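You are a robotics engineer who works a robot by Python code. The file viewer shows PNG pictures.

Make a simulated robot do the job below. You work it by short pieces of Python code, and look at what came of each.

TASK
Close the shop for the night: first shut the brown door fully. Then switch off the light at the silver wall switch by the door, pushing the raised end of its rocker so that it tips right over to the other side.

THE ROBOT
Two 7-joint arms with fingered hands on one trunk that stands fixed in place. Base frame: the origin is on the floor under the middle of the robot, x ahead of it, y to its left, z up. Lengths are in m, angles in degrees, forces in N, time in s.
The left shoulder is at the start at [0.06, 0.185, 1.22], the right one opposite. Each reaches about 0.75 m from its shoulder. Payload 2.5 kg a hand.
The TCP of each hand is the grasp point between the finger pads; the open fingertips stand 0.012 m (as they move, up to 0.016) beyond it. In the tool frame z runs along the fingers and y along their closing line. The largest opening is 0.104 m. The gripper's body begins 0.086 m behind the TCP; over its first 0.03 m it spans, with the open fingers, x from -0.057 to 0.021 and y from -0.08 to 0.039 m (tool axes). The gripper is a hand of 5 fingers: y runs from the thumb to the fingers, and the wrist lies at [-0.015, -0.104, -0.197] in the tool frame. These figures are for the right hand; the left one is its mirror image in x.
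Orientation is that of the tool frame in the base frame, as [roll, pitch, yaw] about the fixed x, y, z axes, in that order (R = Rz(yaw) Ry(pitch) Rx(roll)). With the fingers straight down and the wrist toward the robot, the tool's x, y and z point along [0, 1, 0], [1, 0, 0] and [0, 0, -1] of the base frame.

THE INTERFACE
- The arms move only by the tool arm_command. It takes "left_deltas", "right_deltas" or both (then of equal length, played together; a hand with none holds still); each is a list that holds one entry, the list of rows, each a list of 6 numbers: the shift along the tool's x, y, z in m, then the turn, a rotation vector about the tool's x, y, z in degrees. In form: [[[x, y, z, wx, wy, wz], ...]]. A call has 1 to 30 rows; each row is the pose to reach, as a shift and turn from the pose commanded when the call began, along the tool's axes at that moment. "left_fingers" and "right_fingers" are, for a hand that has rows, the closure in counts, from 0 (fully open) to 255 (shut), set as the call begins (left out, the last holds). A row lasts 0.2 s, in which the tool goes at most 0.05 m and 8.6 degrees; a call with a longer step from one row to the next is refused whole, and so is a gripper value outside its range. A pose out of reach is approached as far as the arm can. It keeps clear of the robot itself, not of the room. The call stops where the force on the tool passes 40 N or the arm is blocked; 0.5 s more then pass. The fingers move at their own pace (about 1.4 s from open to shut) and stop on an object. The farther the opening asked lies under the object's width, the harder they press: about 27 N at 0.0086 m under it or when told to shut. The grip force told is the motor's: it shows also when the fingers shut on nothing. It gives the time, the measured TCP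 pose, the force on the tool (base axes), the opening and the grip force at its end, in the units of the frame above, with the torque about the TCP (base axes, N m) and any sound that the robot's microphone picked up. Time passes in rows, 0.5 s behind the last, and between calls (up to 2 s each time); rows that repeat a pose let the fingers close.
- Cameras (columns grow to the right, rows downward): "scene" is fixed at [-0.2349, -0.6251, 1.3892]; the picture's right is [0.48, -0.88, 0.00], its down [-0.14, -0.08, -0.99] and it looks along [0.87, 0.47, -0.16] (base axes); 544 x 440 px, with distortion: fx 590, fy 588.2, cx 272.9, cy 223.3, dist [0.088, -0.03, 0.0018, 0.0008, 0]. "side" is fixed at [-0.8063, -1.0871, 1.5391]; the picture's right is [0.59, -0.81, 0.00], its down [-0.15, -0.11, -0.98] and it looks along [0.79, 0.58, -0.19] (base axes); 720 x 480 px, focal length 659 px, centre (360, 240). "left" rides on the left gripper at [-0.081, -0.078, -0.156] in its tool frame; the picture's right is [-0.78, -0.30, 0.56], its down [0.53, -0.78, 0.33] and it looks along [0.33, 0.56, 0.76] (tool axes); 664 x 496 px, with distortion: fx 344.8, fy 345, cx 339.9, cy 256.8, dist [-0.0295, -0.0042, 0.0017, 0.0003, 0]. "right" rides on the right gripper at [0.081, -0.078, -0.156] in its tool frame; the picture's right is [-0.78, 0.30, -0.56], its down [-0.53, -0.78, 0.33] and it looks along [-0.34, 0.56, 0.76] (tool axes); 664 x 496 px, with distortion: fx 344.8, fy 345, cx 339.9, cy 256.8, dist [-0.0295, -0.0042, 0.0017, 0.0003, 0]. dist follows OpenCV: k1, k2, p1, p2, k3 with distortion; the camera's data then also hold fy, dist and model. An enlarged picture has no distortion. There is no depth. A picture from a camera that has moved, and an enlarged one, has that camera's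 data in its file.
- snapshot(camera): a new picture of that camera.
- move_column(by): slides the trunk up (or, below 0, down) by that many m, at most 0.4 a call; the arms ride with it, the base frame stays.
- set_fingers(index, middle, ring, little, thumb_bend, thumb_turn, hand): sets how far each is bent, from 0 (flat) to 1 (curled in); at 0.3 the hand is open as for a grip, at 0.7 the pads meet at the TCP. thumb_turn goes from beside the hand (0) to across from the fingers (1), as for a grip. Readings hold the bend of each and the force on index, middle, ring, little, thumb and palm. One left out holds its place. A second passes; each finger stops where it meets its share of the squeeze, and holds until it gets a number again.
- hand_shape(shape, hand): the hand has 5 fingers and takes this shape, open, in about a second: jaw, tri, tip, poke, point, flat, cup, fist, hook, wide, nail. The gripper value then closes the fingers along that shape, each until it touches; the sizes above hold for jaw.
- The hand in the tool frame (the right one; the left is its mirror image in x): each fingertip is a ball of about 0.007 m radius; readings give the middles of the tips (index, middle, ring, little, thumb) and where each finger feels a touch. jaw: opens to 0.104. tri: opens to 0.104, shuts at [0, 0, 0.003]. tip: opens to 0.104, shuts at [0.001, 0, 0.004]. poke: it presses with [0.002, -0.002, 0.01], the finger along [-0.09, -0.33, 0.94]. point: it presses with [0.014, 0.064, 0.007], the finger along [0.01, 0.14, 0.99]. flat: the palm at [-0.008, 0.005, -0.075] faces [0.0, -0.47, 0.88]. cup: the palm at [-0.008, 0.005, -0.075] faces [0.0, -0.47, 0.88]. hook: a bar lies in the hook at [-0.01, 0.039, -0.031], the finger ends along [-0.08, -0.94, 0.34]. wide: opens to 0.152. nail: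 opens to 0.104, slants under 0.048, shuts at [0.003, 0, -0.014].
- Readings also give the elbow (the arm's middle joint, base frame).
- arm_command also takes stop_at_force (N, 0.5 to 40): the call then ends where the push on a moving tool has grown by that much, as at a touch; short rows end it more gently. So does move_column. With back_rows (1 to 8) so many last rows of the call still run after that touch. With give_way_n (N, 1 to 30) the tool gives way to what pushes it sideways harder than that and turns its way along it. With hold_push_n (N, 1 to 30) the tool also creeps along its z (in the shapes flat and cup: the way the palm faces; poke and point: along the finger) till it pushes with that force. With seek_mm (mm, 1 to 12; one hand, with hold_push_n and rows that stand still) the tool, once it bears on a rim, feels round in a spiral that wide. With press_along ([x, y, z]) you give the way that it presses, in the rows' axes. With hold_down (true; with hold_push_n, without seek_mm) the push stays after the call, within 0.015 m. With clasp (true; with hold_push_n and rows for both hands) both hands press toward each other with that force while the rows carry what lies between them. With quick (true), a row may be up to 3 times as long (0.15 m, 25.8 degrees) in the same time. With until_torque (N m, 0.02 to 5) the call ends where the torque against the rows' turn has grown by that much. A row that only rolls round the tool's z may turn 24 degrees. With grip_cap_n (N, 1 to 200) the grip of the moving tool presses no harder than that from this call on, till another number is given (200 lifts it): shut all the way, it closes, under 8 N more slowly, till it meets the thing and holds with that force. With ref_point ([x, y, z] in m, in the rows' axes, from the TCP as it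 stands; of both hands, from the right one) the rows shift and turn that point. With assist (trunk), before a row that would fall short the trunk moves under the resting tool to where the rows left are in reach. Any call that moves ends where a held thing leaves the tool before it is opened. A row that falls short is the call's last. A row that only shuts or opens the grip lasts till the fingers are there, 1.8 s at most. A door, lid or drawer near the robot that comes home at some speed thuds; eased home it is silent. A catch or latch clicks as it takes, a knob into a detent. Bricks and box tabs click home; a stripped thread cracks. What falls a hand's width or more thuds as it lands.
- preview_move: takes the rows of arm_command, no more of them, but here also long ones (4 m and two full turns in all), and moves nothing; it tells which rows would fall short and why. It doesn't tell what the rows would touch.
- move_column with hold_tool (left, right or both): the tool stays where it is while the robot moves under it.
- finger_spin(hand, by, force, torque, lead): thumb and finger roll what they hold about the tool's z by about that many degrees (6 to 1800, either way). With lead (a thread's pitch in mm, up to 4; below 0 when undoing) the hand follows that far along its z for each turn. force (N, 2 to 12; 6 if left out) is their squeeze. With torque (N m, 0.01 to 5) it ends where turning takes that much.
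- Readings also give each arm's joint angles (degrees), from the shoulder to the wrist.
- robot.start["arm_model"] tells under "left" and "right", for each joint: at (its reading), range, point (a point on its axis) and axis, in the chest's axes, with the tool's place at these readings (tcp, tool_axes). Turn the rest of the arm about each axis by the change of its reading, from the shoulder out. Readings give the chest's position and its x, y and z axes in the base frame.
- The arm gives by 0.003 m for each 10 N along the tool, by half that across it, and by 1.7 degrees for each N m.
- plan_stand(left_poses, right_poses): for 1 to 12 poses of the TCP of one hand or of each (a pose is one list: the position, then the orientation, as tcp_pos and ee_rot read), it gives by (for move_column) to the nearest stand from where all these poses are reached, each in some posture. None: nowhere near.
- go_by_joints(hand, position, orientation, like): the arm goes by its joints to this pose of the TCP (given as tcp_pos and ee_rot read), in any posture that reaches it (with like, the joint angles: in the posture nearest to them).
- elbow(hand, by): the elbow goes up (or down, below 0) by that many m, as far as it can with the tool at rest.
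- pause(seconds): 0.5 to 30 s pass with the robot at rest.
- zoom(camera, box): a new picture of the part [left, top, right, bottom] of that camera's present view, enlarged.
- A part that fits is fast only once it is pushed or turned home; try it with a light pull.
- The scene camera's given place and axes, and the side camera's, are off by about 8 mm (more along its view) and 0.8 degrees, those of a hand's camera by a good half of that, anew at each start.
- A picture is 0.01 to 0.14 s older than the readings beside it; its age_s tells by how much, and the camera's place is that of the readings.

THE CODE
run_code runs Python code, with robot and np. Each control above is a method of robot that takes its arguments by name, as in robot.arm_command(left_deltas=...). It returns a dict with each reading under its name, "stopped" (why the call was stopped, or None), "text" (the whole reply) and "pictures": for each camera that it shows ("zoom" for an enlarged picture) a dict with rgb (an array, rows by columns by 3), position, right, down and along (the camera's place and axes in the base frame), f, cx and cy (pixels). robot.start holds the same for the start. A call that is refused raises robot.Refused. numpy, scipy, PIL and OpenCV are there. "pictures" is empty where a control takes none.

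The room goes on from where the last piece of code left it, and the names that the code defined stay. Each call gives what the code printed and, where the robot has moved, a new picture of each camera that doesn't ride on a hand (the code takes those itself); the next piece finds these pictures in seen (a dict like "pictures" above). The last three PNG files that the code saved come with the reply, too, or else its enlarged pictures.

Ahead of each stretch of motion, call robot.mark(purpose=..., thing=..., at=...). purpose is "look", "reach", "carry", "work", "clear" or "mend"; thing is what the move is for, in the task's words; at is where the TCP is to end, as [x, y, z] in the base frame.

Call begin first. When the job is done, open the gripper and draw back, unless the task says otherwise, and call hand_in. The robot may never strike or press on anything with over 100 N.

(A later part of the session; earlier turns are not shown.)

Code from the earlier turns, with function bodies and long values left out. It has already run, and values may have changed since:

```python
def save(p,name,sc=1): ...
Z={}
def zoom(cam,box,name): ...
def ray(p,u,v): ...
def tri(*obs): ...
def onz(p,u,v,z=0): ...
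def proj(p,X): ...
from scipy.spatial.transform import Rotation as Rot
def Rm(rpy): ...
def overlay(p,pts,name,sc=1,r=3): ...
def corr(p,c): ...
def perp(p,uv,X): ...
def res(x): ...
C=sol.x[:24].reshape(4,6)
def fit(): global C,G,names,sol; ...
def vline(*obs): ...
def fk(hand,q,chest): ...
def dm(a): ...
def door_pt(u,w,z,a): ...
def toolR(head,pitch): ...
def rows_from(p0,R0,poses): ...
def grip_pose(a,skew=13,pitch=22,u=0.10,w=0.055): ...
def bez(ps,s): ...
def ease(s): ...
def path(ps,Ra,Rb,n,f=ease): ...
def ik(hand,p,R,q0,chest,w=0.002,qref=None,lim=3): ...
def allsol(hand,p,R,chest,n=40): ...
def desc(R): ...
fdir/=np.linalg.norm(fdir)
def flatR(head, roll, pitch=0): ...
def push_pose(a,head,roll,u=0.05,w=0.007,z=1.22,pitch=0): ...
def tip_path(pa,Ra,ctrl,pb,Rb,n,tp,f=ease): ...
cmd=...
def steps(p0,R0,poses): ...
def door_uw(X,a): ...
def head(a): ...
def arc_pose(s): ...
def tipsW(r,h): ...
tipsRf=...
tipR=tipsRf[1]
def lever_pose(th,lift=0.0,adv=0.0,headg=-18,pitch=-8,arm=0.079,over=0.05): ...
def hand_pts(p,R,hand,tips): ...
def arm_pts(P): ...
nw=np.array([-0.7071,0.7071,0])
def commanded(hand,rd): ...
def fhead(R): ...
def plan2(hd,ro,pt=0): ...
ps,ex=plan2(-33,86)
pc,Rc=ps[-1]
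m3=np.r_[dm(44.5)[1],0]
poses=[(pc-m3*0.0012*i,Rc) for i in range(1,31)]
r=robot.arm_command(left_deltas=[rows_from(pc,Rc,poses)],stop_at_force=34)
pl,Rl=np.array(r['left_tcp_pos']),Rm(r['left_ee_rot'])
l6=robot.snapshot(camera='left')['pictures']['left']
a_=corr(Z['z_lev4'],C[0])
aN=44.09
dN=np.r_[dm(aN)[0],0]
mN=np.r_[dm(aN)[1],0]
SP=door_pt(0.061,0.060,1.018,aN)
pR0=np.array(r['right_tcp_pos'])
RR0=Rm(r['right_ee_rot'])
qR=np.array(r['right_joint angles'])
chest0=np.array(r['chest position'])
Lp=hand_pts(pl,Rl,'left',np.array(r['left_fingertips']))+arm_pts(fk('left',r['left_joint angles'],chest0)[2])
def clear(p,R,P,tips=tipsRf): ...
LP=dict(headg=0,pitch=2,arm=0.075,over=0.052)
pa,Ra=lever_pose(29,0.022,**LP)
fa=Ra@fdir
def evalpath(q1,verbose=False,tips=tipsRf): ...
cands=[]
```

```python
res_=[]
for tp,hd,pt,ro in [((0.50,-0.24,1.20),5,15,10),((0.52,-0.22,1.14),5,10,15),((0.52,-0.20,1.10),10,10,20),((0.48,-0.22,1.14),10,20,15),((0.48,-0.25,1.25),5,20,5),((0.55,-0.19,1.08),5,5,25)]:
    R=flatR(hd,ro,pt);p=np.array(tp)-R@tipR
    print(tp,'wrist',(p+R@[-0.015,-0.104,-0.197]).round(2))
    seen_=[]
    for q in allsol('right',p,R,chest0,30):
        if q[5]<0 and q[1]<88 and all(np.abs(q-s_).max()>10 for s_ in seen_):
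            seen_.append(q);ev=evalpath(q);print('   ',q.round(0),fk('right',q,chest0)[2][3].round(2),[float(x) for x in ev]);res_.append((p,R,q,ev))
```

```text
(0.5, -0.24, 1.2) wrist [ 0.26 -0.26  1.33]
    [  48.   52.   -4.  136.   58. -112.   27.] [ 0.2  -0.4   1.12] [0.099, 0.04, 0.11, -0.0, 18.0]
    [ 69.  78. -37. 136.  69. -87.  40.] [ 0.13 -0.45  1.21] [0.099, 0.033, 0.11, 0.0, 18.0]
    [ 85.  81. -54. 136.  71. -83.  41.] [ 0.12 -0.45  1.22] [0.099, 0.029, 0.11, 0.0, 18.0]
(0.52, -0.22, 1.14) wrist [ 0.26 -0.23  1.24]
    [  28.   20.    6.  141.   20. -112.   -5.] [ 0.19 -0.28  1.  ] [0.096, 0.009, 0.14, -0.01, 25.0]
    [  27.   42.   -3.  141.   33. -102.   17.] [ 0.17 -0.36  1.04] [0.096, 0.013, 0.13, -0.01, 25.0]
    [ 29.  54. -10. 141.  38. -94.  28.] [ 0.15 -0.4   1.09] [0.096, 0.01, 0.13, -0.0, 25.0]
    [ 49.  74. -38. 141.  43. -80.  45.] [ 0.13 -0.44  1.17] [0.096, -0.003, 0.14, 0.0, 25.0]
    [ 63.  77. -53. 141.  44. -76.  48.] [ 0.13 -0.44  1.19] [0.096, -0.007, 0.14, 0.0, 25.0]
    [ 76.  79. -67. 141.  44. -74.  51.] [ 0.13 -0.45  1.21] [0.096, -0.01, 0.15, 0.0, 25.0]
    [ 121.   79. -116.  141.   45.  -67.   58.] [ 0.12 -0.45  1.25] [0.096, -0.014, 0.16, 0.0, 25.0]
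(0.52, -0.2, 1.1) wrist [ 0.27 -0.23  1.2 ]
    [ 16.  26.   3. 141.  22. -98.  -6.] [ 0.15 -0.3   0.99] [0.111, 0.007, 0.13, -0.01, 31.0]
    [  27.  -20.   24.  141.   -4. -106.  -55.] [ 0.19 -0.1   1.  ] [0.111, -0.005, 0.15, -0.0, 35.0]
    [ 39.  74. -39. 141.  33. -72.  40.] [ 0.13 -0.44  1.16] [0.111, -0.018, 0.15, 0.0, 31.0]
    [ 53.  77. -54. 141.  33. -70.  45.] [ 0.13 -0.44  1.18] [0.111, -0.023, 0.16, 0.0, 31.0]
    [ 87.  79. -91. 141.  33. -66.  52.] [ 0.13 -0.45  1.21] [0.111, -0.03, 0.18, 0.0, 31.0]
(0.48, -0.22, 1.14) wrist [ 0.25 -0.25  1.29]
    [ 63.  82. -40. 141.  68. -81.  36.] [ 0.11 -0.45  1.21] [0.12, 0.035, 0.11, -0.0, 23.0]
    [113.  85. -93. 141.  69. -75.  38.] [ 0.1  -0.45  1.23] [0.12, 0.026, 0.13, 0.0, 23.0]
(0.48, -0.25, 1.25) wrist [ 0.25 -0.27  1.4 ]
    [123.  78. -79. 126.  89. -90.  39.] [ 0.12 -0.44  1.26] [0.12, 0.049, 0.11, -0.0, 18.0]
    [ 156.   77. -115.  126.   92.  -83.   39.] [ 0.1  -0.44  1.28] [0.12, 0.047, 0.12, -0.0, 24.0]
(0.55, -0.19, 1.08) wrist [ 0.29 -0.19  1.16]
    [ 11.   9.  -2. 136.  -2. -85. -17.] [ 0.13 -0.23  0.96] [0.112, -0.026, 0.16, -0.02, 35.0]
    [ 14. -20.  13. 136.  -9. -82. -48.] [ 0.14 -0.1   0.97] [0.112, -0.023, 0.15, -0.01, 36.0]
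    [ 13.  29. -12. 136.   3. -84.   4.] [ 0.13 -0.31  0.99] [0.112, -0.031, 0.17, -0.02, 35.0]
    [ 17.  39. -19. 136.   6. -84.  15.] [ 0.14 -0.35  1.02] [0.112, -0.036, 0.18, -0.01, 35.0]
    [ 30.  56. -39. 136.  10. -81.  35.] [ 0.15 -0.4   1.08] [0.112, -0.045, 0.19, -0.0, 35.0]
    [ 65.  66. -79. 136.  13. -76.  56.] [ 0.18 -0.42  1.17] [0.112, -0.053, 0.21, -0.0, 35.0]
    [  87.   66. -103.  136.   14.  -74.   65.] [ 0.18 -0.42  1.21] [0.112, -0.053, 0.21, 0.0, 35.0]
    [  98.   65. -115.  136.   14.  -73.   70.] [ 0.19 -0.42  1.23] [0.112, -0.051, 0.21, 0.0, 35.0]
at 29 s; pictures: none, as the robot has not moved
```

```python
res_=[]
for tp,hd,pt,ro in [((0.50,-0.19,1.16),10,12,12),((0.49,-0.18,1.18),12,12,10),((0.51,-0.18,1.19),8,12,10),((0.50,-0.17,1.15),12,12,15)]:
    R=flatR(hd,ro,pt);p=np.array(tp)-R@tipR
    print(tp,'wrist',(p+R@[-0.015,-0.104,-0.197]).round(2))
    for g in ([35,50,-5,138,50,-100,20],[45,65,-25,138,55,-90,35]):
        q,e,er=ik('right',p,R,g,chest0,w=.02);ev=evalpath(q);print('   ',q.round(0),round(e,4),fk('right',q,chest0)[2][3].round(2),[float(x) for x in ev]);res_.append((p,R,q,ev))
```

```text
(0.5, -0.19, 1.16) wrist [ 0.25 -0.23  1.27]
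    [  38.   48.   -8.  141.   48. -105.   25.] 0.0043 [ 0.19 -0.38  1.09] [0.078, 0.034, 0.13, -0.01, 23.0]
    [ 47.  65. -23. 141.  55. -90.  37.] 0.0043 [ 0.16 -0.43  1.15] [0.078, 0.028, 0.12, -0.0, 23.0]
(0.49, -0.18, 1.18) wrist [ 0.24 -0.23  1.29]
    [  44.   47.   -7.  141.   54. -108.   28.] 0.0045 [ 0.2  -0.38  1.1 ] [0.07, 0.046, 0.13, -0.01, 24.0]
    [ 51.  64. -21. 141.  61. -93.  38.] 0.0045 [ 0.17 -0.42  1.15] [0.07, 0.041, 0.12, -0.0, 24.0]
(0.51, -0.18, 1.19) wrist [ 0.26 -0.21  1.3 ]
    [  50.   44.  -14.  139.   47. -112.   31.] 0.0 [ 0.22 -0.37  1.1 ] [0.057, 0.033, 0.14, -0.01, 22.0]
    [  58.   57.  -27.  139.   54. -100.   41.] 0.0 [ 0.2  -0.41  1.15] [0.057, 0.032, 0.14, -0.01, 22.0]
(0.5, -0.17, 1.15) wrist [ 0.25 -0.21  1.26]
    [  39.   46.  -13.  141.   45. -104.   23.] 0.0067 [ 0.19 -0.38  1.08] [0.071, 0.031, 0.14, -0.01, 26.0]
    [ 48.  61. -27. 141.  51. -92.  35.] 0.0067 [ 0.17 -0.42  1.14] [0.071, 0.025, 0.14, -0.0, 26.0]
at 29 s; pictures: none, as the robot has not moved
```

```python
Rw=flatR(9,10,14);pw=np.array([0.505,-0.20,1.195])-Rw@tipR
qw,e,er=ik('right',pw,Rw,[50,60,-18,136,58,-100,35],chest0,w=.02);print(qw.round(1),e,er);print(evalpath(qw,True))
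pre2=pa-fa*0.075
leg2=tip_path(pw,Rw,[[0.555,-0.205,1.09],[0.60,-0.14,1.02]],pre2,Ra,14,tipR)
print(steps(pw,Rw,leg2))
q=qw
for p,R in leg2+[(pa,Ra)]:
    q,e,er=ik('right',p,R,q,chest0,w=.02);P=fk('right',q,chest0)[2];print(q.round(0),round(e,4),(p+R@tipR).round(3),P[3].round(2),[float(x) for x in clear(p,R,P)])
```

```text
[  54.1   58.5  -17.7  137.1   60.2 -101.5   34.7] 2.725442302236119e-06 0.0008683708928343269
0.0 [ 0.294 -0.284  1.365] [ 0.4  -0.29  1.38] [ 0.19 -0.3   1.56] [ 0.02 -0.38  1.39] (np.float64(0.214), np.float64(0.124)) 0.0 0
0.05 [ 0.296 -0.302  1.35 ] [ 0.4  -0.32  1.37] [ 0.19 -0.31  1.55] [ 0.02 -0.4   1.38] (np.float64(0.228), np.float64(0.109)) 0.02 2
0.1 [ 0.298 -0.319  1.334] [ 0.4  -0.34  1.35] [ 0.19 -0.33  1.53] [ 0.02 -0.41  1.37] (np.float64(0.237), np.float64(0.095)) 0.04 4
0.15 [ 0.3   -0.332  1.317] [ 0.41 -0.35  1.33] [ 0.2  -0.34  1.52] [ 0.02 -0.42  1.35] (np.float64(0.244), np.float64(0.082)) 0.06 5
0.2 [ 0.303 -0.343  1.3  ] [ 0.41 -0.36  1.32] [ 0.2  -0.35  1.5 ] [ 0.02 -0.42  1.34] (np.float64(0.249), np.float64(0.071)) 0.08 6
0.25 [ 0.307 -0.352  1.283] [ 0.41 -0.37  1.3 ] [ 0.21 -0.36  1.48] [ 0.03 -0.43  1.32] (np.float64(0.254), np.float64(0.062)) 0.09 6
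0.3 [ 0.311 -0.358  1.266] [ 0.42 -0.38  1.28] [ 0.21 -0.36  1.47] [ 0.03 -0.44  1.31] (np.float64(0.255), np.float64(0.055)) 0.1 7
0.35 [ 0.316 -0.362  1.249] [ 0.42 -0.38  1.26] [ 0.22 -0.37  1.45] [ 0.04 -0.44  1.29] (np.float64(0.251), np.float64(0.049)) 0.11 7
0.4 [ 0.322 -0.363  1.233] [ 0.43 -0.38  1.25] [ 0.23 -0.37  1.43] [ 0.04 -0.45  1.28] (np.float64(0.246), np.float64(0.044)) 0.12 7
0.45 [ 0.329 -0.361  1.218] [ 0.43 -0.38  1.23] [ 0.23 -0.36  1.42] [ 0.05 -0.45  1.26] (np.float64(0.238), np.float64(0.041)) 0.12 6
0.5 [ 0.336 -0.358  1.203] [ 0.44 -0.38  1.22] [ 0.24 -0.36  1.4 ] [ 0.06 -0.45  1.25] (np.float64(0.229), np.float64(0.039)) 0.12 5
0.55 [ 0.344 -0.352  1.19 ] [ 0.45 -0.37  1.21] [ 0.24 -0.35  1.39] [ 0.07 -0.45  1.23] (np.float64(0.218), np.float64(0.039)) 0.12 5
0.6 [ 0.351 -0.344  1.179] [ 0.46 -0.36  1.2 ] [ 0.25 -0.34  1.38] [ 0.08 -0.45  1.22] (np.float64(0.206), np.float64(0.04)) 0.11 4
0.65 [ 0.36  -0.334  1.169] [ 0.47 -0.34  1.19] [ 0.26 -0.33  1.37] [ 0.09 -0.45  1.21] (np.float64(0.194), np.float64(0.043)) 0.11 4
0.7 [ 0.368 -0.322  1.161] [ 0.47 -0.33  1.18] [ 0.26 -0.32  1.36] [ 0.11 -0.45  1.2 ] (np.float64(0.18), np.float64(0.048)) 0.1 4
0.75 [ 0.376 -0.308  1.154] [ 0.48 -0.31  1.18] [ 0.26 -0.31  1.35] [ 0.12 -0.45  1.18] (np.float64(0.163), np.float64(0.054)) 0.09 6
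0.8 [ 0.384 -0.293  1.149] [ 0.49 -0.29  1.18] [ 0.26 -0.3   1.34] [ 0.13 -0.44  1.17] (np.float64(0.145), np.float64(0.061)) 0.07 8
0.85 [ 0.391 -0.276  1.147] [ 0.5  -0.27  1.18] [ 0.27 -0.28  1.33] [ 0.15 -0.44  1.17] (np.float64(0.127), np.float64(0.07)) 0.06 11
0.9 [ 0.398 -0.257  1.146] [ 0.5  -0.25  1.18] [ 0.26 -0.27  1.33] [ 0.16 -0.43  1.16] (np.float64(0.109), np.float64(0.081)) 0.04 14
0.95 [ 0.404 -0.238  1.147] [ 0.5  -0.23  1.19] [ 0.26 -0.25  1.32] [ 0.17 -0.42  1.15] (np.float64(0.09), np.float64(0.094)) 0.02 18
1.0 [ 0.408 -0.217  1.149] [ 0.51 -0.2   1.19] [ 0.26 -0.23  1.32] [ 0.19 -0.41  1.15] (np.float64(0.071), np.float64(0.109)) 0.0 21
(np.float64(0.071), np.float64(0.039), np.float64(0.12), np.float64(-0.0), np.float64(21.0))
(np.float64(0.02709147955573935), np.float64(2.6589644569954785))
[ 51.  59. -19. 138.  56. -99.  34.] 0.0 [ 0.511 -0.2    1.182] [ 0.18 -0.41  1.14] [0.07, 0.105]
[ 48.  59. -21. 138.  51. -96.  34.] 0.0 [ 0.52  -0.199  1.165] [ 0.18 -0.41  1.13] [0.071, 0.1]
[ 44.  58. -25. 138.  44. -93.  34.] 0.0 [ 0.53  -0.197  1.146] [ 0.18 -0.41  1.12] [0.074, 0.096]
[ 42.  56. -30. 137.  36. -91.  33.] 0.0 [ 0.541 -0.192  1.125] [ 0.18 -0.4   1.11] [0.079, 0.092]
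[ 41.  53. -35. 134.  27. -89.  33.] 0.0 [ 0.554 -0.185  1.105] [ 0.18 -0.39  1.1 ] [0.087, 0.089]
[ 40.  49. -40. 131.  19. -87.  33.] 0.0 [ 0.569 -0.176  1.085] [ 0.19 -0.38  1.08] [0.097, 0.087]
[ 40.  45. -44. 126.  11. -86.  33.] 0.0 [ 0.584 -0.164  1.067] [ 0.2  -0.37  1.07] [0.1, 0.085]
[ 40.  41. -49. 121.   4. -84.  33.] 0.0 [ 0.601 -0.151  1.052] [ 0.21 -0.35  1.06] [0.099, 0.084]
[ 41.  36. -52. 115.  -1. -83.  33.] 0.0 [ 0.619 -0.137  1.039] [ 0.22 -0.33  1.05] [0.099, 0.082]
[ 43.  31. -55. 108.  -6. -81.  33.] 0.0 [ 0.638 -0.124  1.029] [ 0.23 -0.31  1.05] [0.096, 0.079]
[ 45.  27. -57. 100.  -9. -79.  33.] 0.0 [ 0.656 -0.11   1.022] [ 0.24 -0.29  1.05] [0.087, 0.076]
[ 47.  23. -59.  93. -12. -77.  33.] 0.0 [ 0.674 -0.098  1.018] [ 0.25 -0.27  1.05] [0.08, 0.072]
[ 48.  19. -60.  87. -14. -75.  34.] 0.0 [ 0.69  -0.088  1.015] [ 0.26 -0.26  1.05] [0.075, 0.069]
[ 50.  16. -61.  81. -15. -73.  34.] 0.0 [ 0.703 -0.08   1.014] [ 0.27 -0.24  1.05] [0.072, 0.065]
[ 60.   5. -60.  50. -14. -55.  36.] 0.0 [ 0.778 -0.08   1.012] [ 0.3  -0.19  1.09] [0.065, 0.012]
at 29 s; pictures: none, as the robot has not moved
```

```python
def eul(R): return [float(x) for x in Rot.from_matrix(R).as_euler('xyz',degrees=True)]
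robot.mark(purpose='reach',thing='lever handle of the brown door',at=[float(x) for x in pa])
r=robot.go_by_joints(hand='right',position=[float(x) for x in pw],orientation=eul(Rw),like=[float(x) for x in qw]);print(r['text'])
if not r['stopped'] and np.linalg.norm(np.array(r['right_tcp_pos'])-pw)<0.01:
    r=robot.hand_shape(shape='flat',hand='right');print(r['right_fingertips'],r['left_force'])
    print(robot.preview_move(right_deltas=[rows_from(pw,Rw,leg2+[(pa,Ra),lever_pose(29,0,**LP),lever_pose(45,0,0.012,**LP),lever_pose(20,0,0.012,**LP),lever_pose(0,0.01,0.012,**LP)])])['text'])
zoom('scene',[245,295,335,400],'z_lev5')
```

```text
time_s: 32.5
left_tcp_pos: [0.5976, -0.2112, 1.227]
left_ee_rot: [173.2, 84.7, 81.5]
left_force: [-3.5, 6.0, -0.7]
left_torque: [0.03, 0.07, 0.76]
left_finger_gap: 0.0002
left_gripper_force: 0.0
left_shape: flat
left_bend: [0.01, 0.0, 0.0, 0.0, 0.32, 0.0]
left_finger forces: [0.0, 7.4, 0.1, 0.0, 0.0, 0.0]
left_fingertips: [[-0.0112, 0.0927, -0.0212], [0.0112, 0.107, -0.0209], [0.0323, 0.0973, -0.0242], [0.0556, 0.0767, -0.0368], [-0.0413, 0.0561, -0.0466]]
left_touch: [-, [0.0071, 0.1149, -0.0202], -, -, -]
left_joint angles: [96.9, 3.9, -99.6, 58.7, -130.1, -0.9, -43.2]
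left_elbow: [0.3281, 0.1861, 1.245]
right_tcp_pos: [0.4084, -0.2183, 1.1493]
right_ee_rot: [166.2, 9.8, 101.7]
right_force: [0.0, 0.0, 0.1]
right_torque: [-0.03, -0.01, 0.03]
right_finger_gap: 0.104
right_gripper_force: 0.0
right_shape: jaw
right_bend: [0.3, 0.3, 0.3, 0.3, 0.3, 0.97]
right_finger forces: [0.0, 0.0, 0.0, 0.1, 0.1, 0.0]
right_fingertips: [[0.0064, 0.0576, 0.0029], [-0.0114, 0.0589, 0.0034], [-0.0284, 0.0587, -0.0006], [-0.0429, 0.0575, -0.0186], [0.0004, -0.0587, 0.0017]]
right_joint angles: [62.9, 67.9, -29.0, 138.0, 65.0, -93.0, 39.9]
right_elbow: [0.166, -0.4301, 1.1782]
trunk travel left (down, up): [-0.771, 0.079]
chest position: [0.0034, -0.0003, 1.2143]
chest axes: [[1.0, 0.0002, -0.0028], [-0.0002, 1.0, 0.0], [0.0028, 0.0, 1.0]]
stops so far: 1, the hardest at 42 N
[[0.0112, 0.0919, -0.0205], [-0.0104, 0.1025, -0.0148], [-0.0324, 0.0946, -0.0206], [-0.0536, 0.0746, -0.0332], [0.049, 0.0511, -0.0452]] [-2.7, 6.7, -1.3]
every row is in reach
right fingertips at the last pose, as now bent (base frame): [[0.774, -0.082, 1.044], [0.781, -0.103, 1.054], [0.769, -0.123, 1.059], [0.743, -0.142, 1.058], [0.733, -0.043, 1.022]]
z_lev5 (442, 544, 3) {'position': array([-0.2349, -0.6251,  1.3892]), 'right': array([ 0.4787, -0.878 ,  0.    ]), 'down': array([-0.1396, -0.0761, -0.9873]), 'along': array([ 0.8668,  0.4726, -0.159 ]), 'f': 2507.7, 'cx': 199.5, 'cy': -304.8, 'age_s': 0.078}
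at 33 s; pictures: scene, side, z_lev5.png
```

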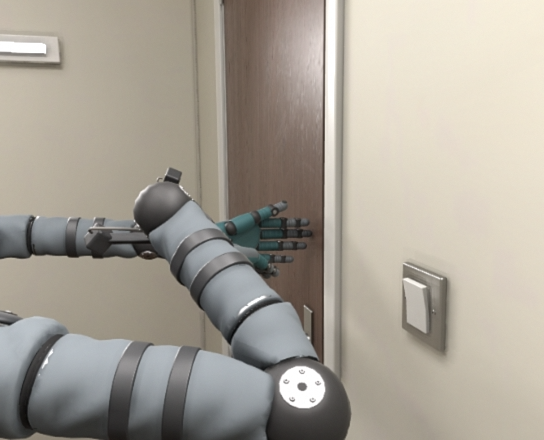

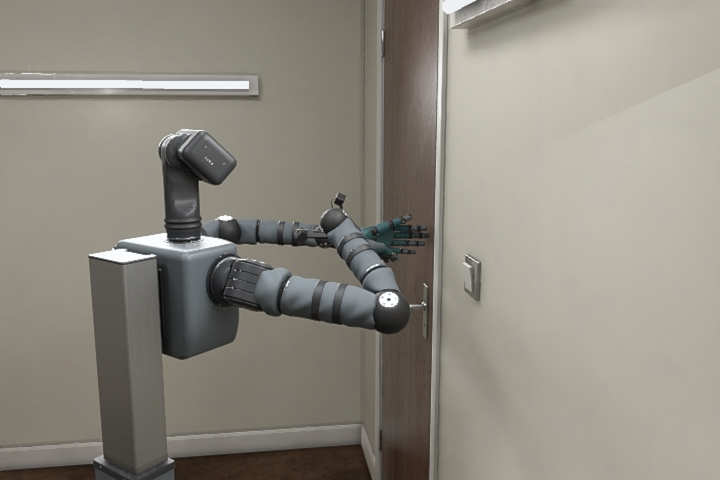

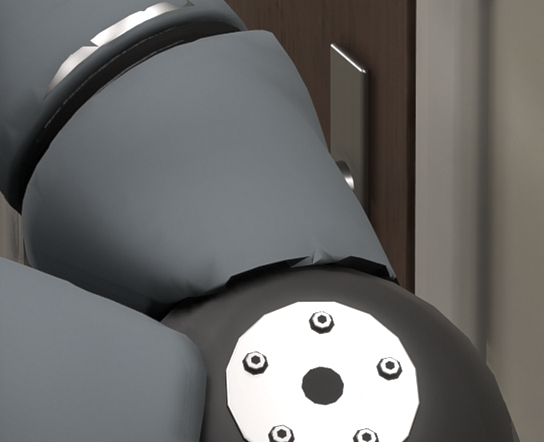

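```python
r=robot.arm_command(right_deltas=[rows_from(pw,Rw,leg2)]);print(r['text'])
cmd['right']=leg2[-1]
print(leg2[-1][0],eul(Ra),[np.round(door_uw(X,aN)+(X[2],),3) for X in tipsW(r,'right')])
r1=robot.snapshot(camera='right')['pictures']['right']
lev=lambda th,s,adv=0:SP+s*(dN*np.cos(np.radians(th))-np.array([0,0,1])*np.sin(np.radians(th)))-mN*adv
overlay(r1,[lev(29,s) for s in (0,.04,.08,.11)],'r1.png',1.3)
zoom('side',[360,260,460,350],'zs5')
```

```text
time_s: 36.9
left_tcp_pos: [0.5975, -0.2099, 1.2276]
left_ee_rot: [170.7, 84.9, 78.8]
left_force: [-2.4, 4.6, 0.1]
left_torque: [0.03, 0.07, 0.53]
left_finger_gap: 0.0002
left_gripper_force: 0.1
left_shape: flat
left_bend: [0.01, 0.0, 0.0, 0.0, 0.32, 0.0]
left_finger forces: [0.0, 4.7, 0.0, 0.0, 0.0, 0.1]
left_fingertips: [[-0.0114, 0.0933, -0.0211], [0.0098, 0.1046, -0.0158], [0.0323, 0.0973, -0.0242], [0.0548, 0.0755, -0.0367], [-0.0413, 0.0561, -0.0466]]
left_touch: [-, [0.0085, 0.1087, -0.0158], -, -, -]
left_joint angles: [96.7, 4.0, -99.3, 59.1, -130.2, -1.0, -43.5]
left_elbow: [0.3306, 0.1839, 1.2458]
right_tcp_pos: [0.6158, -0.1124, 0.9569]
right_ee_rot: [154.3, 37.2, 91.5]
right_force: [-0.5, 0.4, -0.2]
right_torque: [-0.01, -0.01, 0.0]
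right_finger_gap: 0.0
right_gripper_force: 0.1
right_shape: flat
right_bend: [0.01, 0.0, 0.0, 0.0, 0.7, 0.0]
right_finger forces: [0.1, 0.1, 0.0, 0.0, 0.0, 0.0]
right_fingertips: [[0.0116, 0.0929, -0.0211], [-0.0114, 0.1066, -0.0187], [-0.032, 0.0984, -0.0242], [-0.0558, 0.0744, -0.0359], [0.0402, 0.0563, -0.0468]]
right_joint angles: [54.8, 19.0, -69.1, 83.4, -10.9, -75.3, 40.4]
right_elbow: [0.2788, -0.2523, 1.0721]
right joints allow a turn about the tool's z of: [70.0, -70.0]
trunk travel left (down, up): [-0.771, 0.079]
chest position: [0.0058, 0.0001, 1.2166]
chest axes: [[1.0, 0.0, -0.0043], [0.0, 1.0, -0.0006], [0.0043, 0.0006, 1.0]]
stops so far: 1, the hardest at 42 N
[ 0.61627344 -0.11332466  0.95762219] [154.40537706037944, 37.21386222374249, 91.51964078537202] [array([0.128, 0.113, 0.997]), array([0.127, 0.092, 1.014]), array([0.109, 0.087, 1.028]), array([0.077, 0.091, 1.042]), array([0.114, 0.163, 0.986])]
zs5 (480, 720, 3) {'position': array([-0.8063, -1.0871,  1.5391]), 'right': array([ 0.5883, -0.8086,  0.    ]), 'down': array([-0.1546, -0.1125, -0.9816]), 'along': array([ 0.7937,  0.5774, -0.1912]), 'f': 3516.8, 'cx': 93.3, 'cy': -106.7, 'age_s': 0.067}
at 37 s; pictures: scene, side, r1.png, zs5.png
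```

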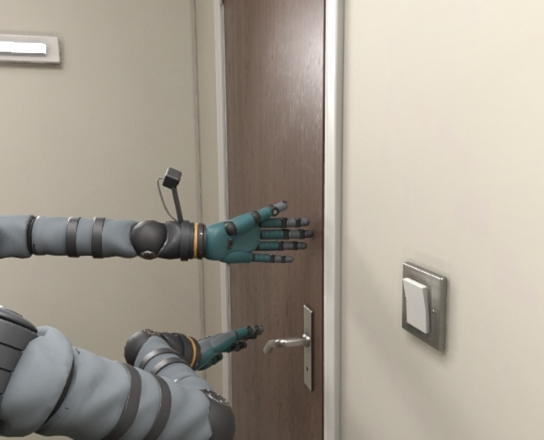

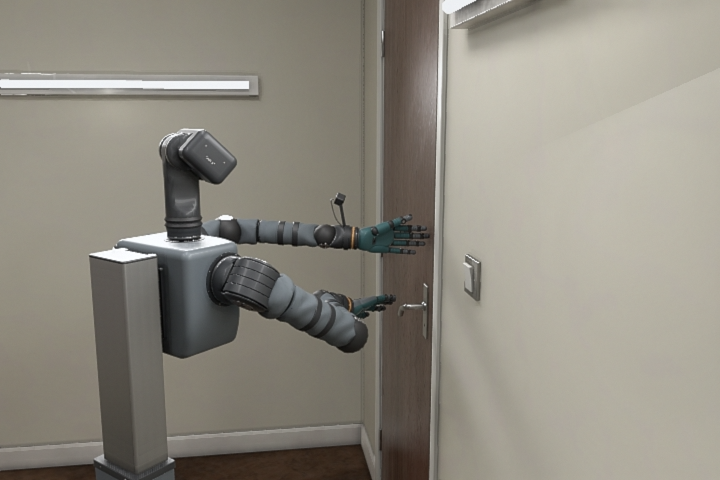

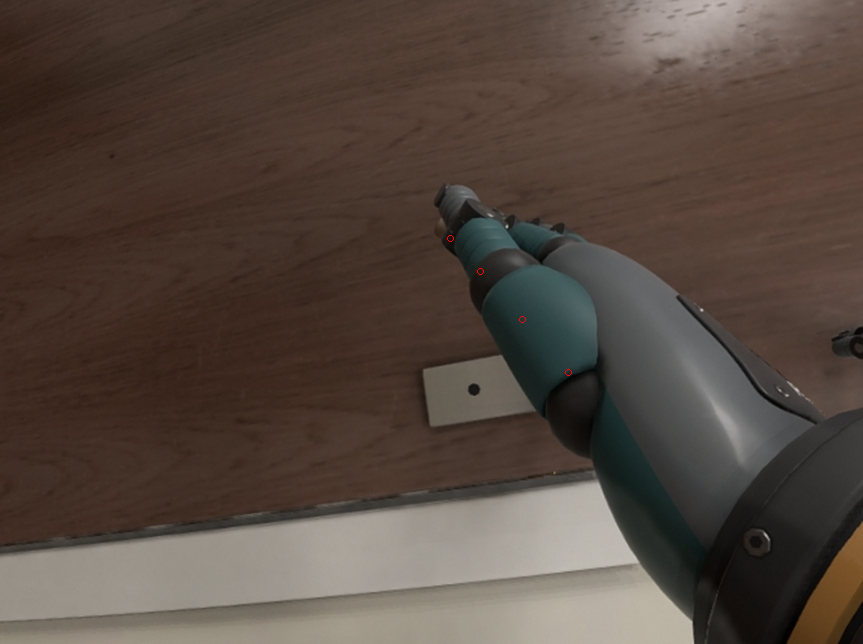

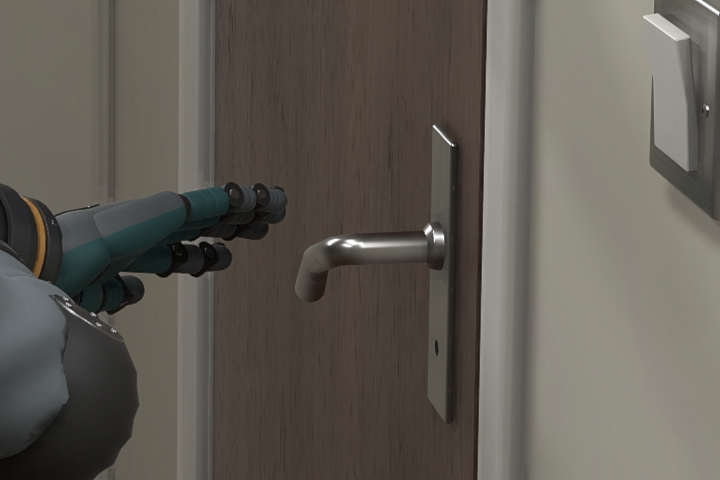

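```python
pb,Rb=lever_pose(29,0.009,**LP)
leg3=path([cmd['right'][0],pa-fa*0.015,pa,pb],Ra,Rb,8)
r=robot.arm_command(right_deltas=[rows_from(*cmd['right'],leg3)]);cmd['right']=leg3[-1]
print(r['stopped'],r['right_force'],r['right_finger forces'],r['left_force'],np.array(r['right_tcp_pos'])-pb)
if not r['stopped'] and np.linalg.norm(r['right_force'])<4:
    press=[lever_pose(29,l,**LP) for l in (0.006,0.003,0)]+[lever_pose(t,0,0.002*(t-29)/18,**LP) for t in np.linspace(29,47,10)[1:]]
    robot.mark(purpose='work',thing='lever handle of the brown door',at=[float(x) for x in press[-1][0]])
    r=robot.arm_command(right_deltas=[rows_from(*cmd['right'],press)],stop_at_force=12);print(r['text'])
    print([np.round(door_uw(X,aN)+(X[2],),3) for X in tipsW(r,'right')],np.round(door_uw(tipsW(r,'left')[1],45),4))
zoom('scene',[245,295,335,400],'z_lev6');zoom('side',[360,260,460,350],'zs6')
```

```text
None [0.3, -0.8, 0.2] [0.0, 0.1, 0.0, 0.0, 0.0, 0.1] [-6.3, 4.4, -0.4] [-0.00036656  0.00069175 -0.00076169]
time_s: 42.0
left_tcp_pos: [0.5943, -0.2148, 1.2257]
left_ee_rot: [168.8, 84.8, 75.9]
left_force: [0.1, -0.5, 0.0]
left_torque: [0.01, -0.01, -0.01]
left_finger_gap: 0.0002
left_gripper_force: 0.1
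left_shape: flat
left_bend: [0.01, 0.0, 0.0, 0.0, 0.32, 0.0]
left_finger forces: [0.1, 0.1, 0.0, 0.0, 0.0, 0.1]
left_fingertips: [[-0.0124, 0.0937, -0.0224], [0.01, 0.1057, -0.0189], [0.0323, 0.0973, -0.0242], [0.0548, 0.0755, -0.0367], [-0.0413, 0.0561, -0.0466]]
left_joint angles: [97.5, 3.6, -100.9, 58.8, -130.0, -2.6, -42.5]
left_elbow: [0.3281, 0.1834, 1.2456]
right_tcp_pos: [0.6746, -0.145, 0.9337]
right_ee_rot: [174.4, 47.8, 105.2]
right_force: [3.3, 2.4, 0.8]
right_torque: [0.04, 0.01, 0.04]
right_finger_gap: 0.0959
right_gripper_force: 0.2
right_shape: flat
right_bend: [0.0, 0.0, 0.0, 0.0, 0.7, 0.0]
right_finger forces: [3.5, 0.1, 0.0, 0.0, 0.0, 0.0]
right_fingertips: [[0.0135, 0.0962, -0.0257], [-0.0101, 0.1067, -0.0187], [-0.032, 0.0984, -0.0242], [-0.0558, 0.0744, -0.0359], [0.0402, 0.0563, -0.0468]]
right_touch: [[0.0099, 0.092, -0.0243], -, -, -, -]
right_joint angles: [63.8, 6.2, -68.4, 47.8, -0.6, -62.9, 21.2]
right_elbow: [0.3065, -0.1981, 1.1047]
right joints allow a turn about the tool's z of: [30.0, -40.0]
trunk travel left (down, up): [-0.771, 0.079]
chest position: [0.0065, -0.0009, 1.2162]
chest axes: [[1.0, 0.0002, -0.0058], [-0.0002, 1.0, -0.0001], [0.0058, 0.0001, 1.0]]
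heard: click
stops so far: 1, the hardest at 42 N
[array([0.161, 0.051, 0.947]), array([0.161, 0.028, 0.961]), array([0.148, 0.023, 0.98 ]), array([0.121, 0.027, 1.004]), array([0.139, 0.098, 0.939])] [0.0428 0.0196]
z_lev6 (442, 544, 3) {'position': array([-0.2349, -0.6251,  1.3892]), 'right': array([ 0.4787, -0.878 ,  0.    ]), 'down': array([-0.1396, -0.0761, -0.9873]), 'along': array([ 0.8668,  0.4726, -0.159 ]), 'f': 2507.7, 'cx': 199.5, 'cy': -304.8, 'age_s': 0.073}
zs6 (480, 720, 3) {'position': array([-0.8063, -1.0871,  1.5391]), 'right': array([ 0.5883, -0.8086,  0.    ]), 'down': array([-0.1546, -0.1125, -0.9816]), 'along': array([ 0.7937,  0.5774, -0.1912]), 'f': 3516.8, 'cx': 93.3, 'cy': -106.7, 'age_s': 0.067}
at 42 s; pictures: scene, side, z_lev6.png, zs6.png
```

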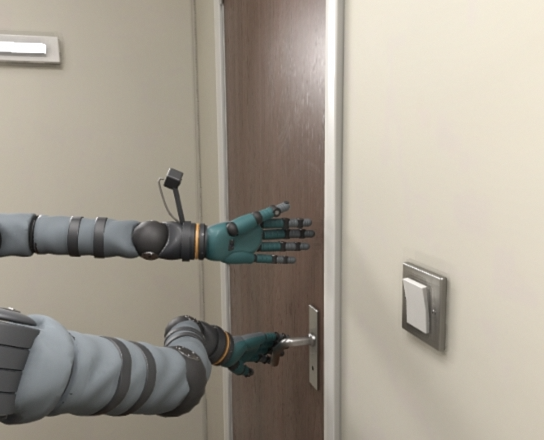

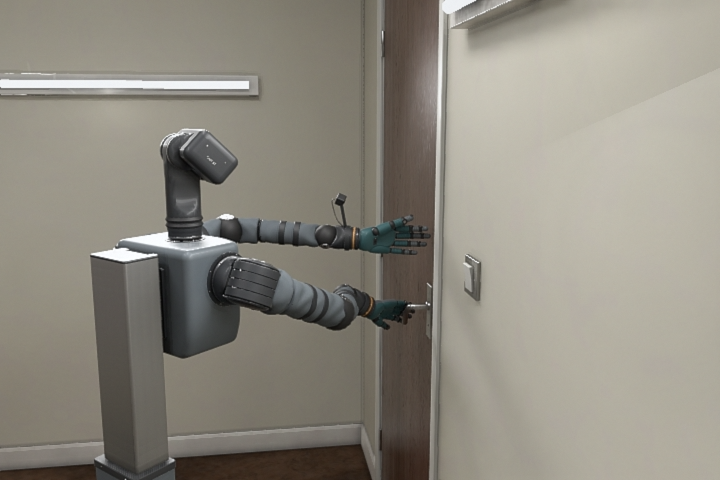

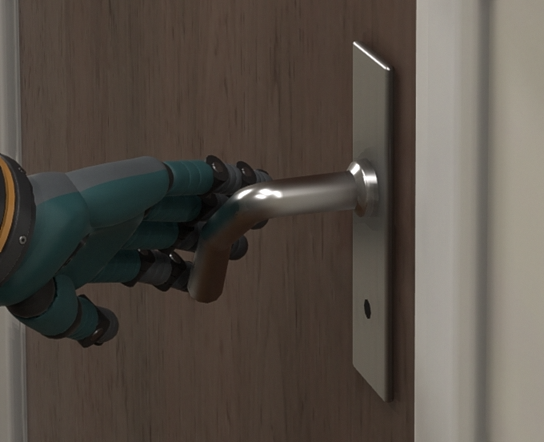

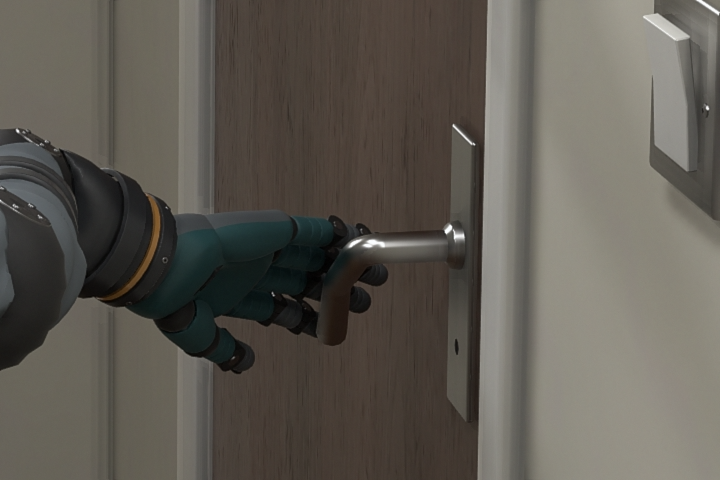

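```python
cmd['right']=press[-1]
pl,Rl=np.array(r['left_tcp_pos']),Rm(r['left_ee_rot'])
m4=np.r_[dm(45)[1],0]
rows=[list(map(float,np.r_[Rl.T@(-m4)*x,0,0,0])) for x in np.cumsum([.003,.003,.002]+[.0015]*9)]
robot.mark(purpose='work',thing='brown door',at=[float(x) for x in pl-m4*0.014])
r=robot.arm_command(left_deltas=[rows],stop_at_force=10);print(r['text'])
print(np.round(door_uw(tipsW(r,'left')[1],45),4))
zoom('scene',[245,295,335,400],'z_lev7')
```

```text
time_s: 44.0
left_tcp_pos: [0.6026, -0.2195, 1.2274]
left_ee_rot: [174.8, 85.0, 83.2]
left_force: [-9.3, 5.8, -0.9]
left_torque: [0.03, 0.11, 0.71]
left_finger_gap: 0.0002
left_gripper_force: 0.1
left_shape: flat
left_bend: [0.01, 0.01, 0.0, 0.0, 0.32, 0.0]
left_finger forces: [0.0, 10.2, 0.1, 0.1, 0.0, 0.0]
left_fingertips: [[-0.0107, 0.0922, -0.0216], [0.0109, 0.1042, -0.0182], [0.0323, 0.0973, -0.0242], [0.0548, 0.0755, -0.0367], [-0.0413, 0.0561, -0.0466]]
left_touch: [-, [0.0068, 0.112, -0.0162], -, -, -]
left_joint angles: [98.4, 0.2, -103.5, 53.6, -128.4, -3.4, -40.7]
left_elbow: [0.3291, 0.1648, 1.2484]
right_tcp_pos: [0.673, -0.1423, 0.9318]
right_ee_rot: [174.8, 48.0, 105.9]
right_force: [2.9, 3.2, 0.6]
right_torque: [-0.02, 0.01, 0.06]
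right_finger_gap: 0.0001
right_gripper_force: 0.1
right_shape: flat
right_bend: [0.0, 0.0, 0.0, 0.0, 0.7, 0.0]
right_finger forces: [2.9, 0.0, 0.0, 0.0, 0.0, 0.1]
right_fingertips: [[0.0104, 0.0967, -0.0246], [-0.0101, 0.1067, -0.0187], [-0.032, 0.0984, -0.0242], [-0.0558, 0.0744, -0.0359], [0.0402, 0.0563, -0.0468]]
right_touch: [[0.0083, 0.0929, -0.0229], -, -, -, -]
right_joint angles: [63.9, 5.8, -68.4, 46.8, -0.4, -62.2, 20.7]
right_elbow: [0.3062, -0.1933, 1.102]
left joints allow a turn about the tool's z of: [40.0, -10.0]
trunk travel left (down, up): [-0.771, 0.079]
chest position: [0.0037, 0.0016, 1.216]
chest axes: [[1.0, -0.0002, -0.0029], [0.0002, 1.0, -0.0014], [0.0029, 0.0014, 1.0]]
stops so far: 1, the hardest at 42 N
stopped in row 7 (left hand): the force on the tool changed by as much as was asked; the commanded pose now lies on the row's line, as far along as the tool got
[0.0453 0.0131]
z_lev7 (442, 544, 3) {'position': array([-0.2349, -0.6251,  1.3892]), 'right': array([ 0.4787, -0.878 ,  0.    ]), 'down': array([-0.1396, -0.0761, -0.9873]), 'along': array([ 0.8668,  0.4726, -0.159 ]), 'f': 2507.7, 'cx': 199.5, 'cy': -304.8, 'age_s': 0.079}
at 44 s; pictures: scene, side, z_lev7.png
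```

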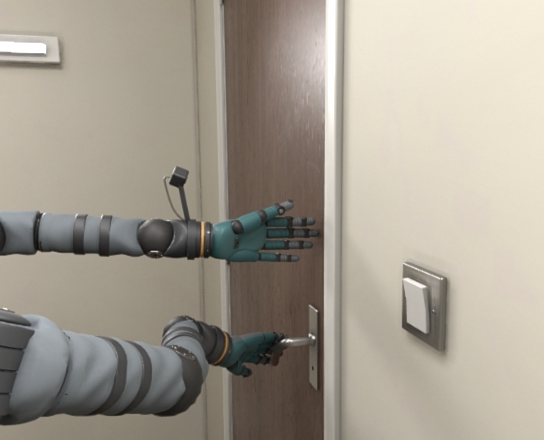

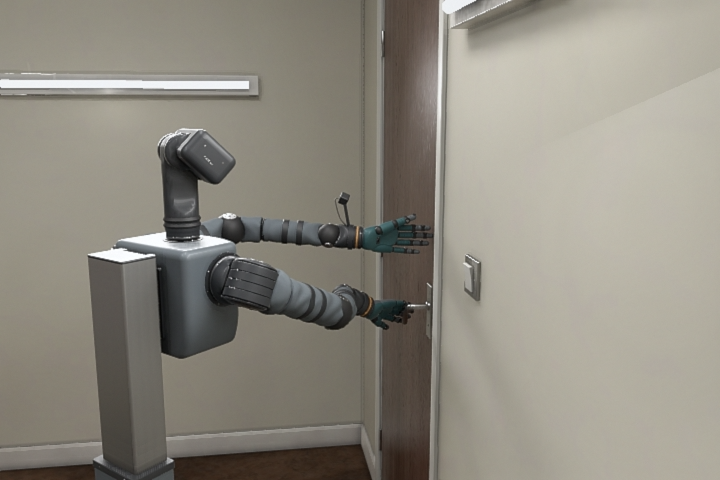

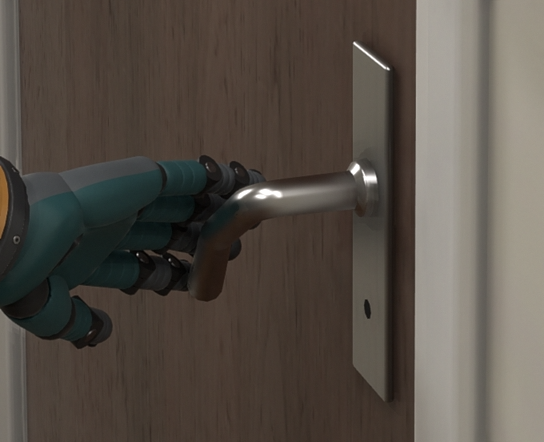

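```python
ths=[44,40,35,29,23,17,11,6,2,0,0]
rel=[lever_pose(t,0 if i<9 else 0.006*(i-8),min(0.006,0.002+0.001*i),**LP) for i,t in enumerate(ths)]
rows=rows_from(*cmd['right'],rel);pv=robot.preview_move(right_deltas=[rows]);print(pv['text'],steps(*cmd['right'],rel))
if 'every row is in reach' in pv['text']:
    robot.mark(purpose='clear',thing='lever handle of the brown door',at=[float(x) for x in rel[-1][0]])
    r=robot.arm_command(right_deltas=[rows]);print(r['text']);cmd['right']=rel[-1]
zoom('scene',[245,295,335,400],'z_lev8');zoom('side',[360,260,460,350],'zs8')
```

```text
every row is in reach
right fingertips at the last pose, as now bent (base frame): [[0.769, -0.074, 1.052], [0.777, -0.095, 1.06], [0.765, -0.115, 1.064], [0.737, -0.136, 1.062], [0.729, -0.044, 1.03]] (np.float64(0.008897689256022539), np.float64(6.000000000000001))
time_s: 47.5
left_tcp_pos: [0.606, -0.2185, 1.2281]
left_ee_rot: [169.4, 84.5, 77.9]
left_force: [-3.7, 6.4, -0.3]
left_torque: [0.02, 0.01, 0.87]
left_finger_gap: 0.0002
left_gripper_force: 0.2
left_shape: flat
left_bend: [0.01, 0.0, 0.0, 0.0, 0.32, 0.0]
left_finger forces: [0.0, 8.0, 0.0, 0.0, 0.0, 0.0]
left_fingertips: [[-0.0107, 0.0922, -0.0216], [0.011, 0.1089, -0.0238], [0.0323, 0.0973, -0.0242], [0.0548, 0.0755, -0.0367], [-0.0413, 0.0561, -0.0466]]
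left_touch: [-, [0.0072, 0.1164, -0.0234], -, -, -]
left_joint angles: [99.0, 0.0, -104.9, 52.9, -128.1, -4.4, -40.1]
left_elbow: [0.3265, 0.1635, 1.2538]
right_tcp_pos: [0.7161, -0.1029, 0.9704]
right_ee_rot: [132.8, 15.8, 82.0]
right_force: [-0.1, 0.0, 0.5]
right_torque: [0.0, 0.03, -0.02]
right_finger_gap: 0.0001
right_gripper_force: 0.1
right_shape: flat
right_bend: [0.0, 0.0, 0.0, 0.0, 0.7, 0.0]
right_finger forces: [0.0, 0.0, 0.0, 0.0, 0.0, 0.0]
right_fingertips: [[0.0112, 0.0954, -0.0243], [-0.0101, 0.1067, -0.0187], [-0.032, 0.0984, -0.0242], [-0.0558, 0.0744, -0.0359], [0.0402, 0.0563, -0.0468]]
right_joint angles: [55.4, 8.8, -62.0, 51.6, -37.9, -45.8, 77.5]
right_elbow: [0.2872, -0.2109, 1.0687]
right joints allow a turn about the tool's z of: [30.0, -50.0]
trunk travel left (down, up): [-0.771, 0.079]
chest position: [0.0046, 0.0007, 1.2165]
chest axes: [[1.0, 0.0002, -0.0038], [-0.0002, 1.0, -0.0012], [0.0038, 0.0012, 1.0]]
heard: thud
stops so far: 1, the hardest at 42 N
z_lev8 (442, 544, 3) {'position': array([-0.2349, -0.6251,  1.3892]), 'right': array([ 0.4787, -0.878 ,  0.    ]), 'down': array([-0.1396, -0.0761, -0.9873]), 'along': array([ 0.8668,  0.4726, -0.159 ]), 'f': 2507.7, 'cx': 199.5, 'cy': -304.8, 'age_s': 0.074}
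zs8 (480, 720, 3) {'position': array([-0.8063, -1.0871,  1.5391]), 'right': array([ 0.5883, -0.8086,  0.    ]), 'down': array([-0.1546, -0.1125, -0.9816]), 'along': array([ 0.7937,  0.5774, -0.1912]), 'f': 3516.8, 'cx': 93.3, 'cy': -106.7, 'age_s': 0.068}
at 47 s; pictures: scene, side, z_lev8.png, zs8.png
```

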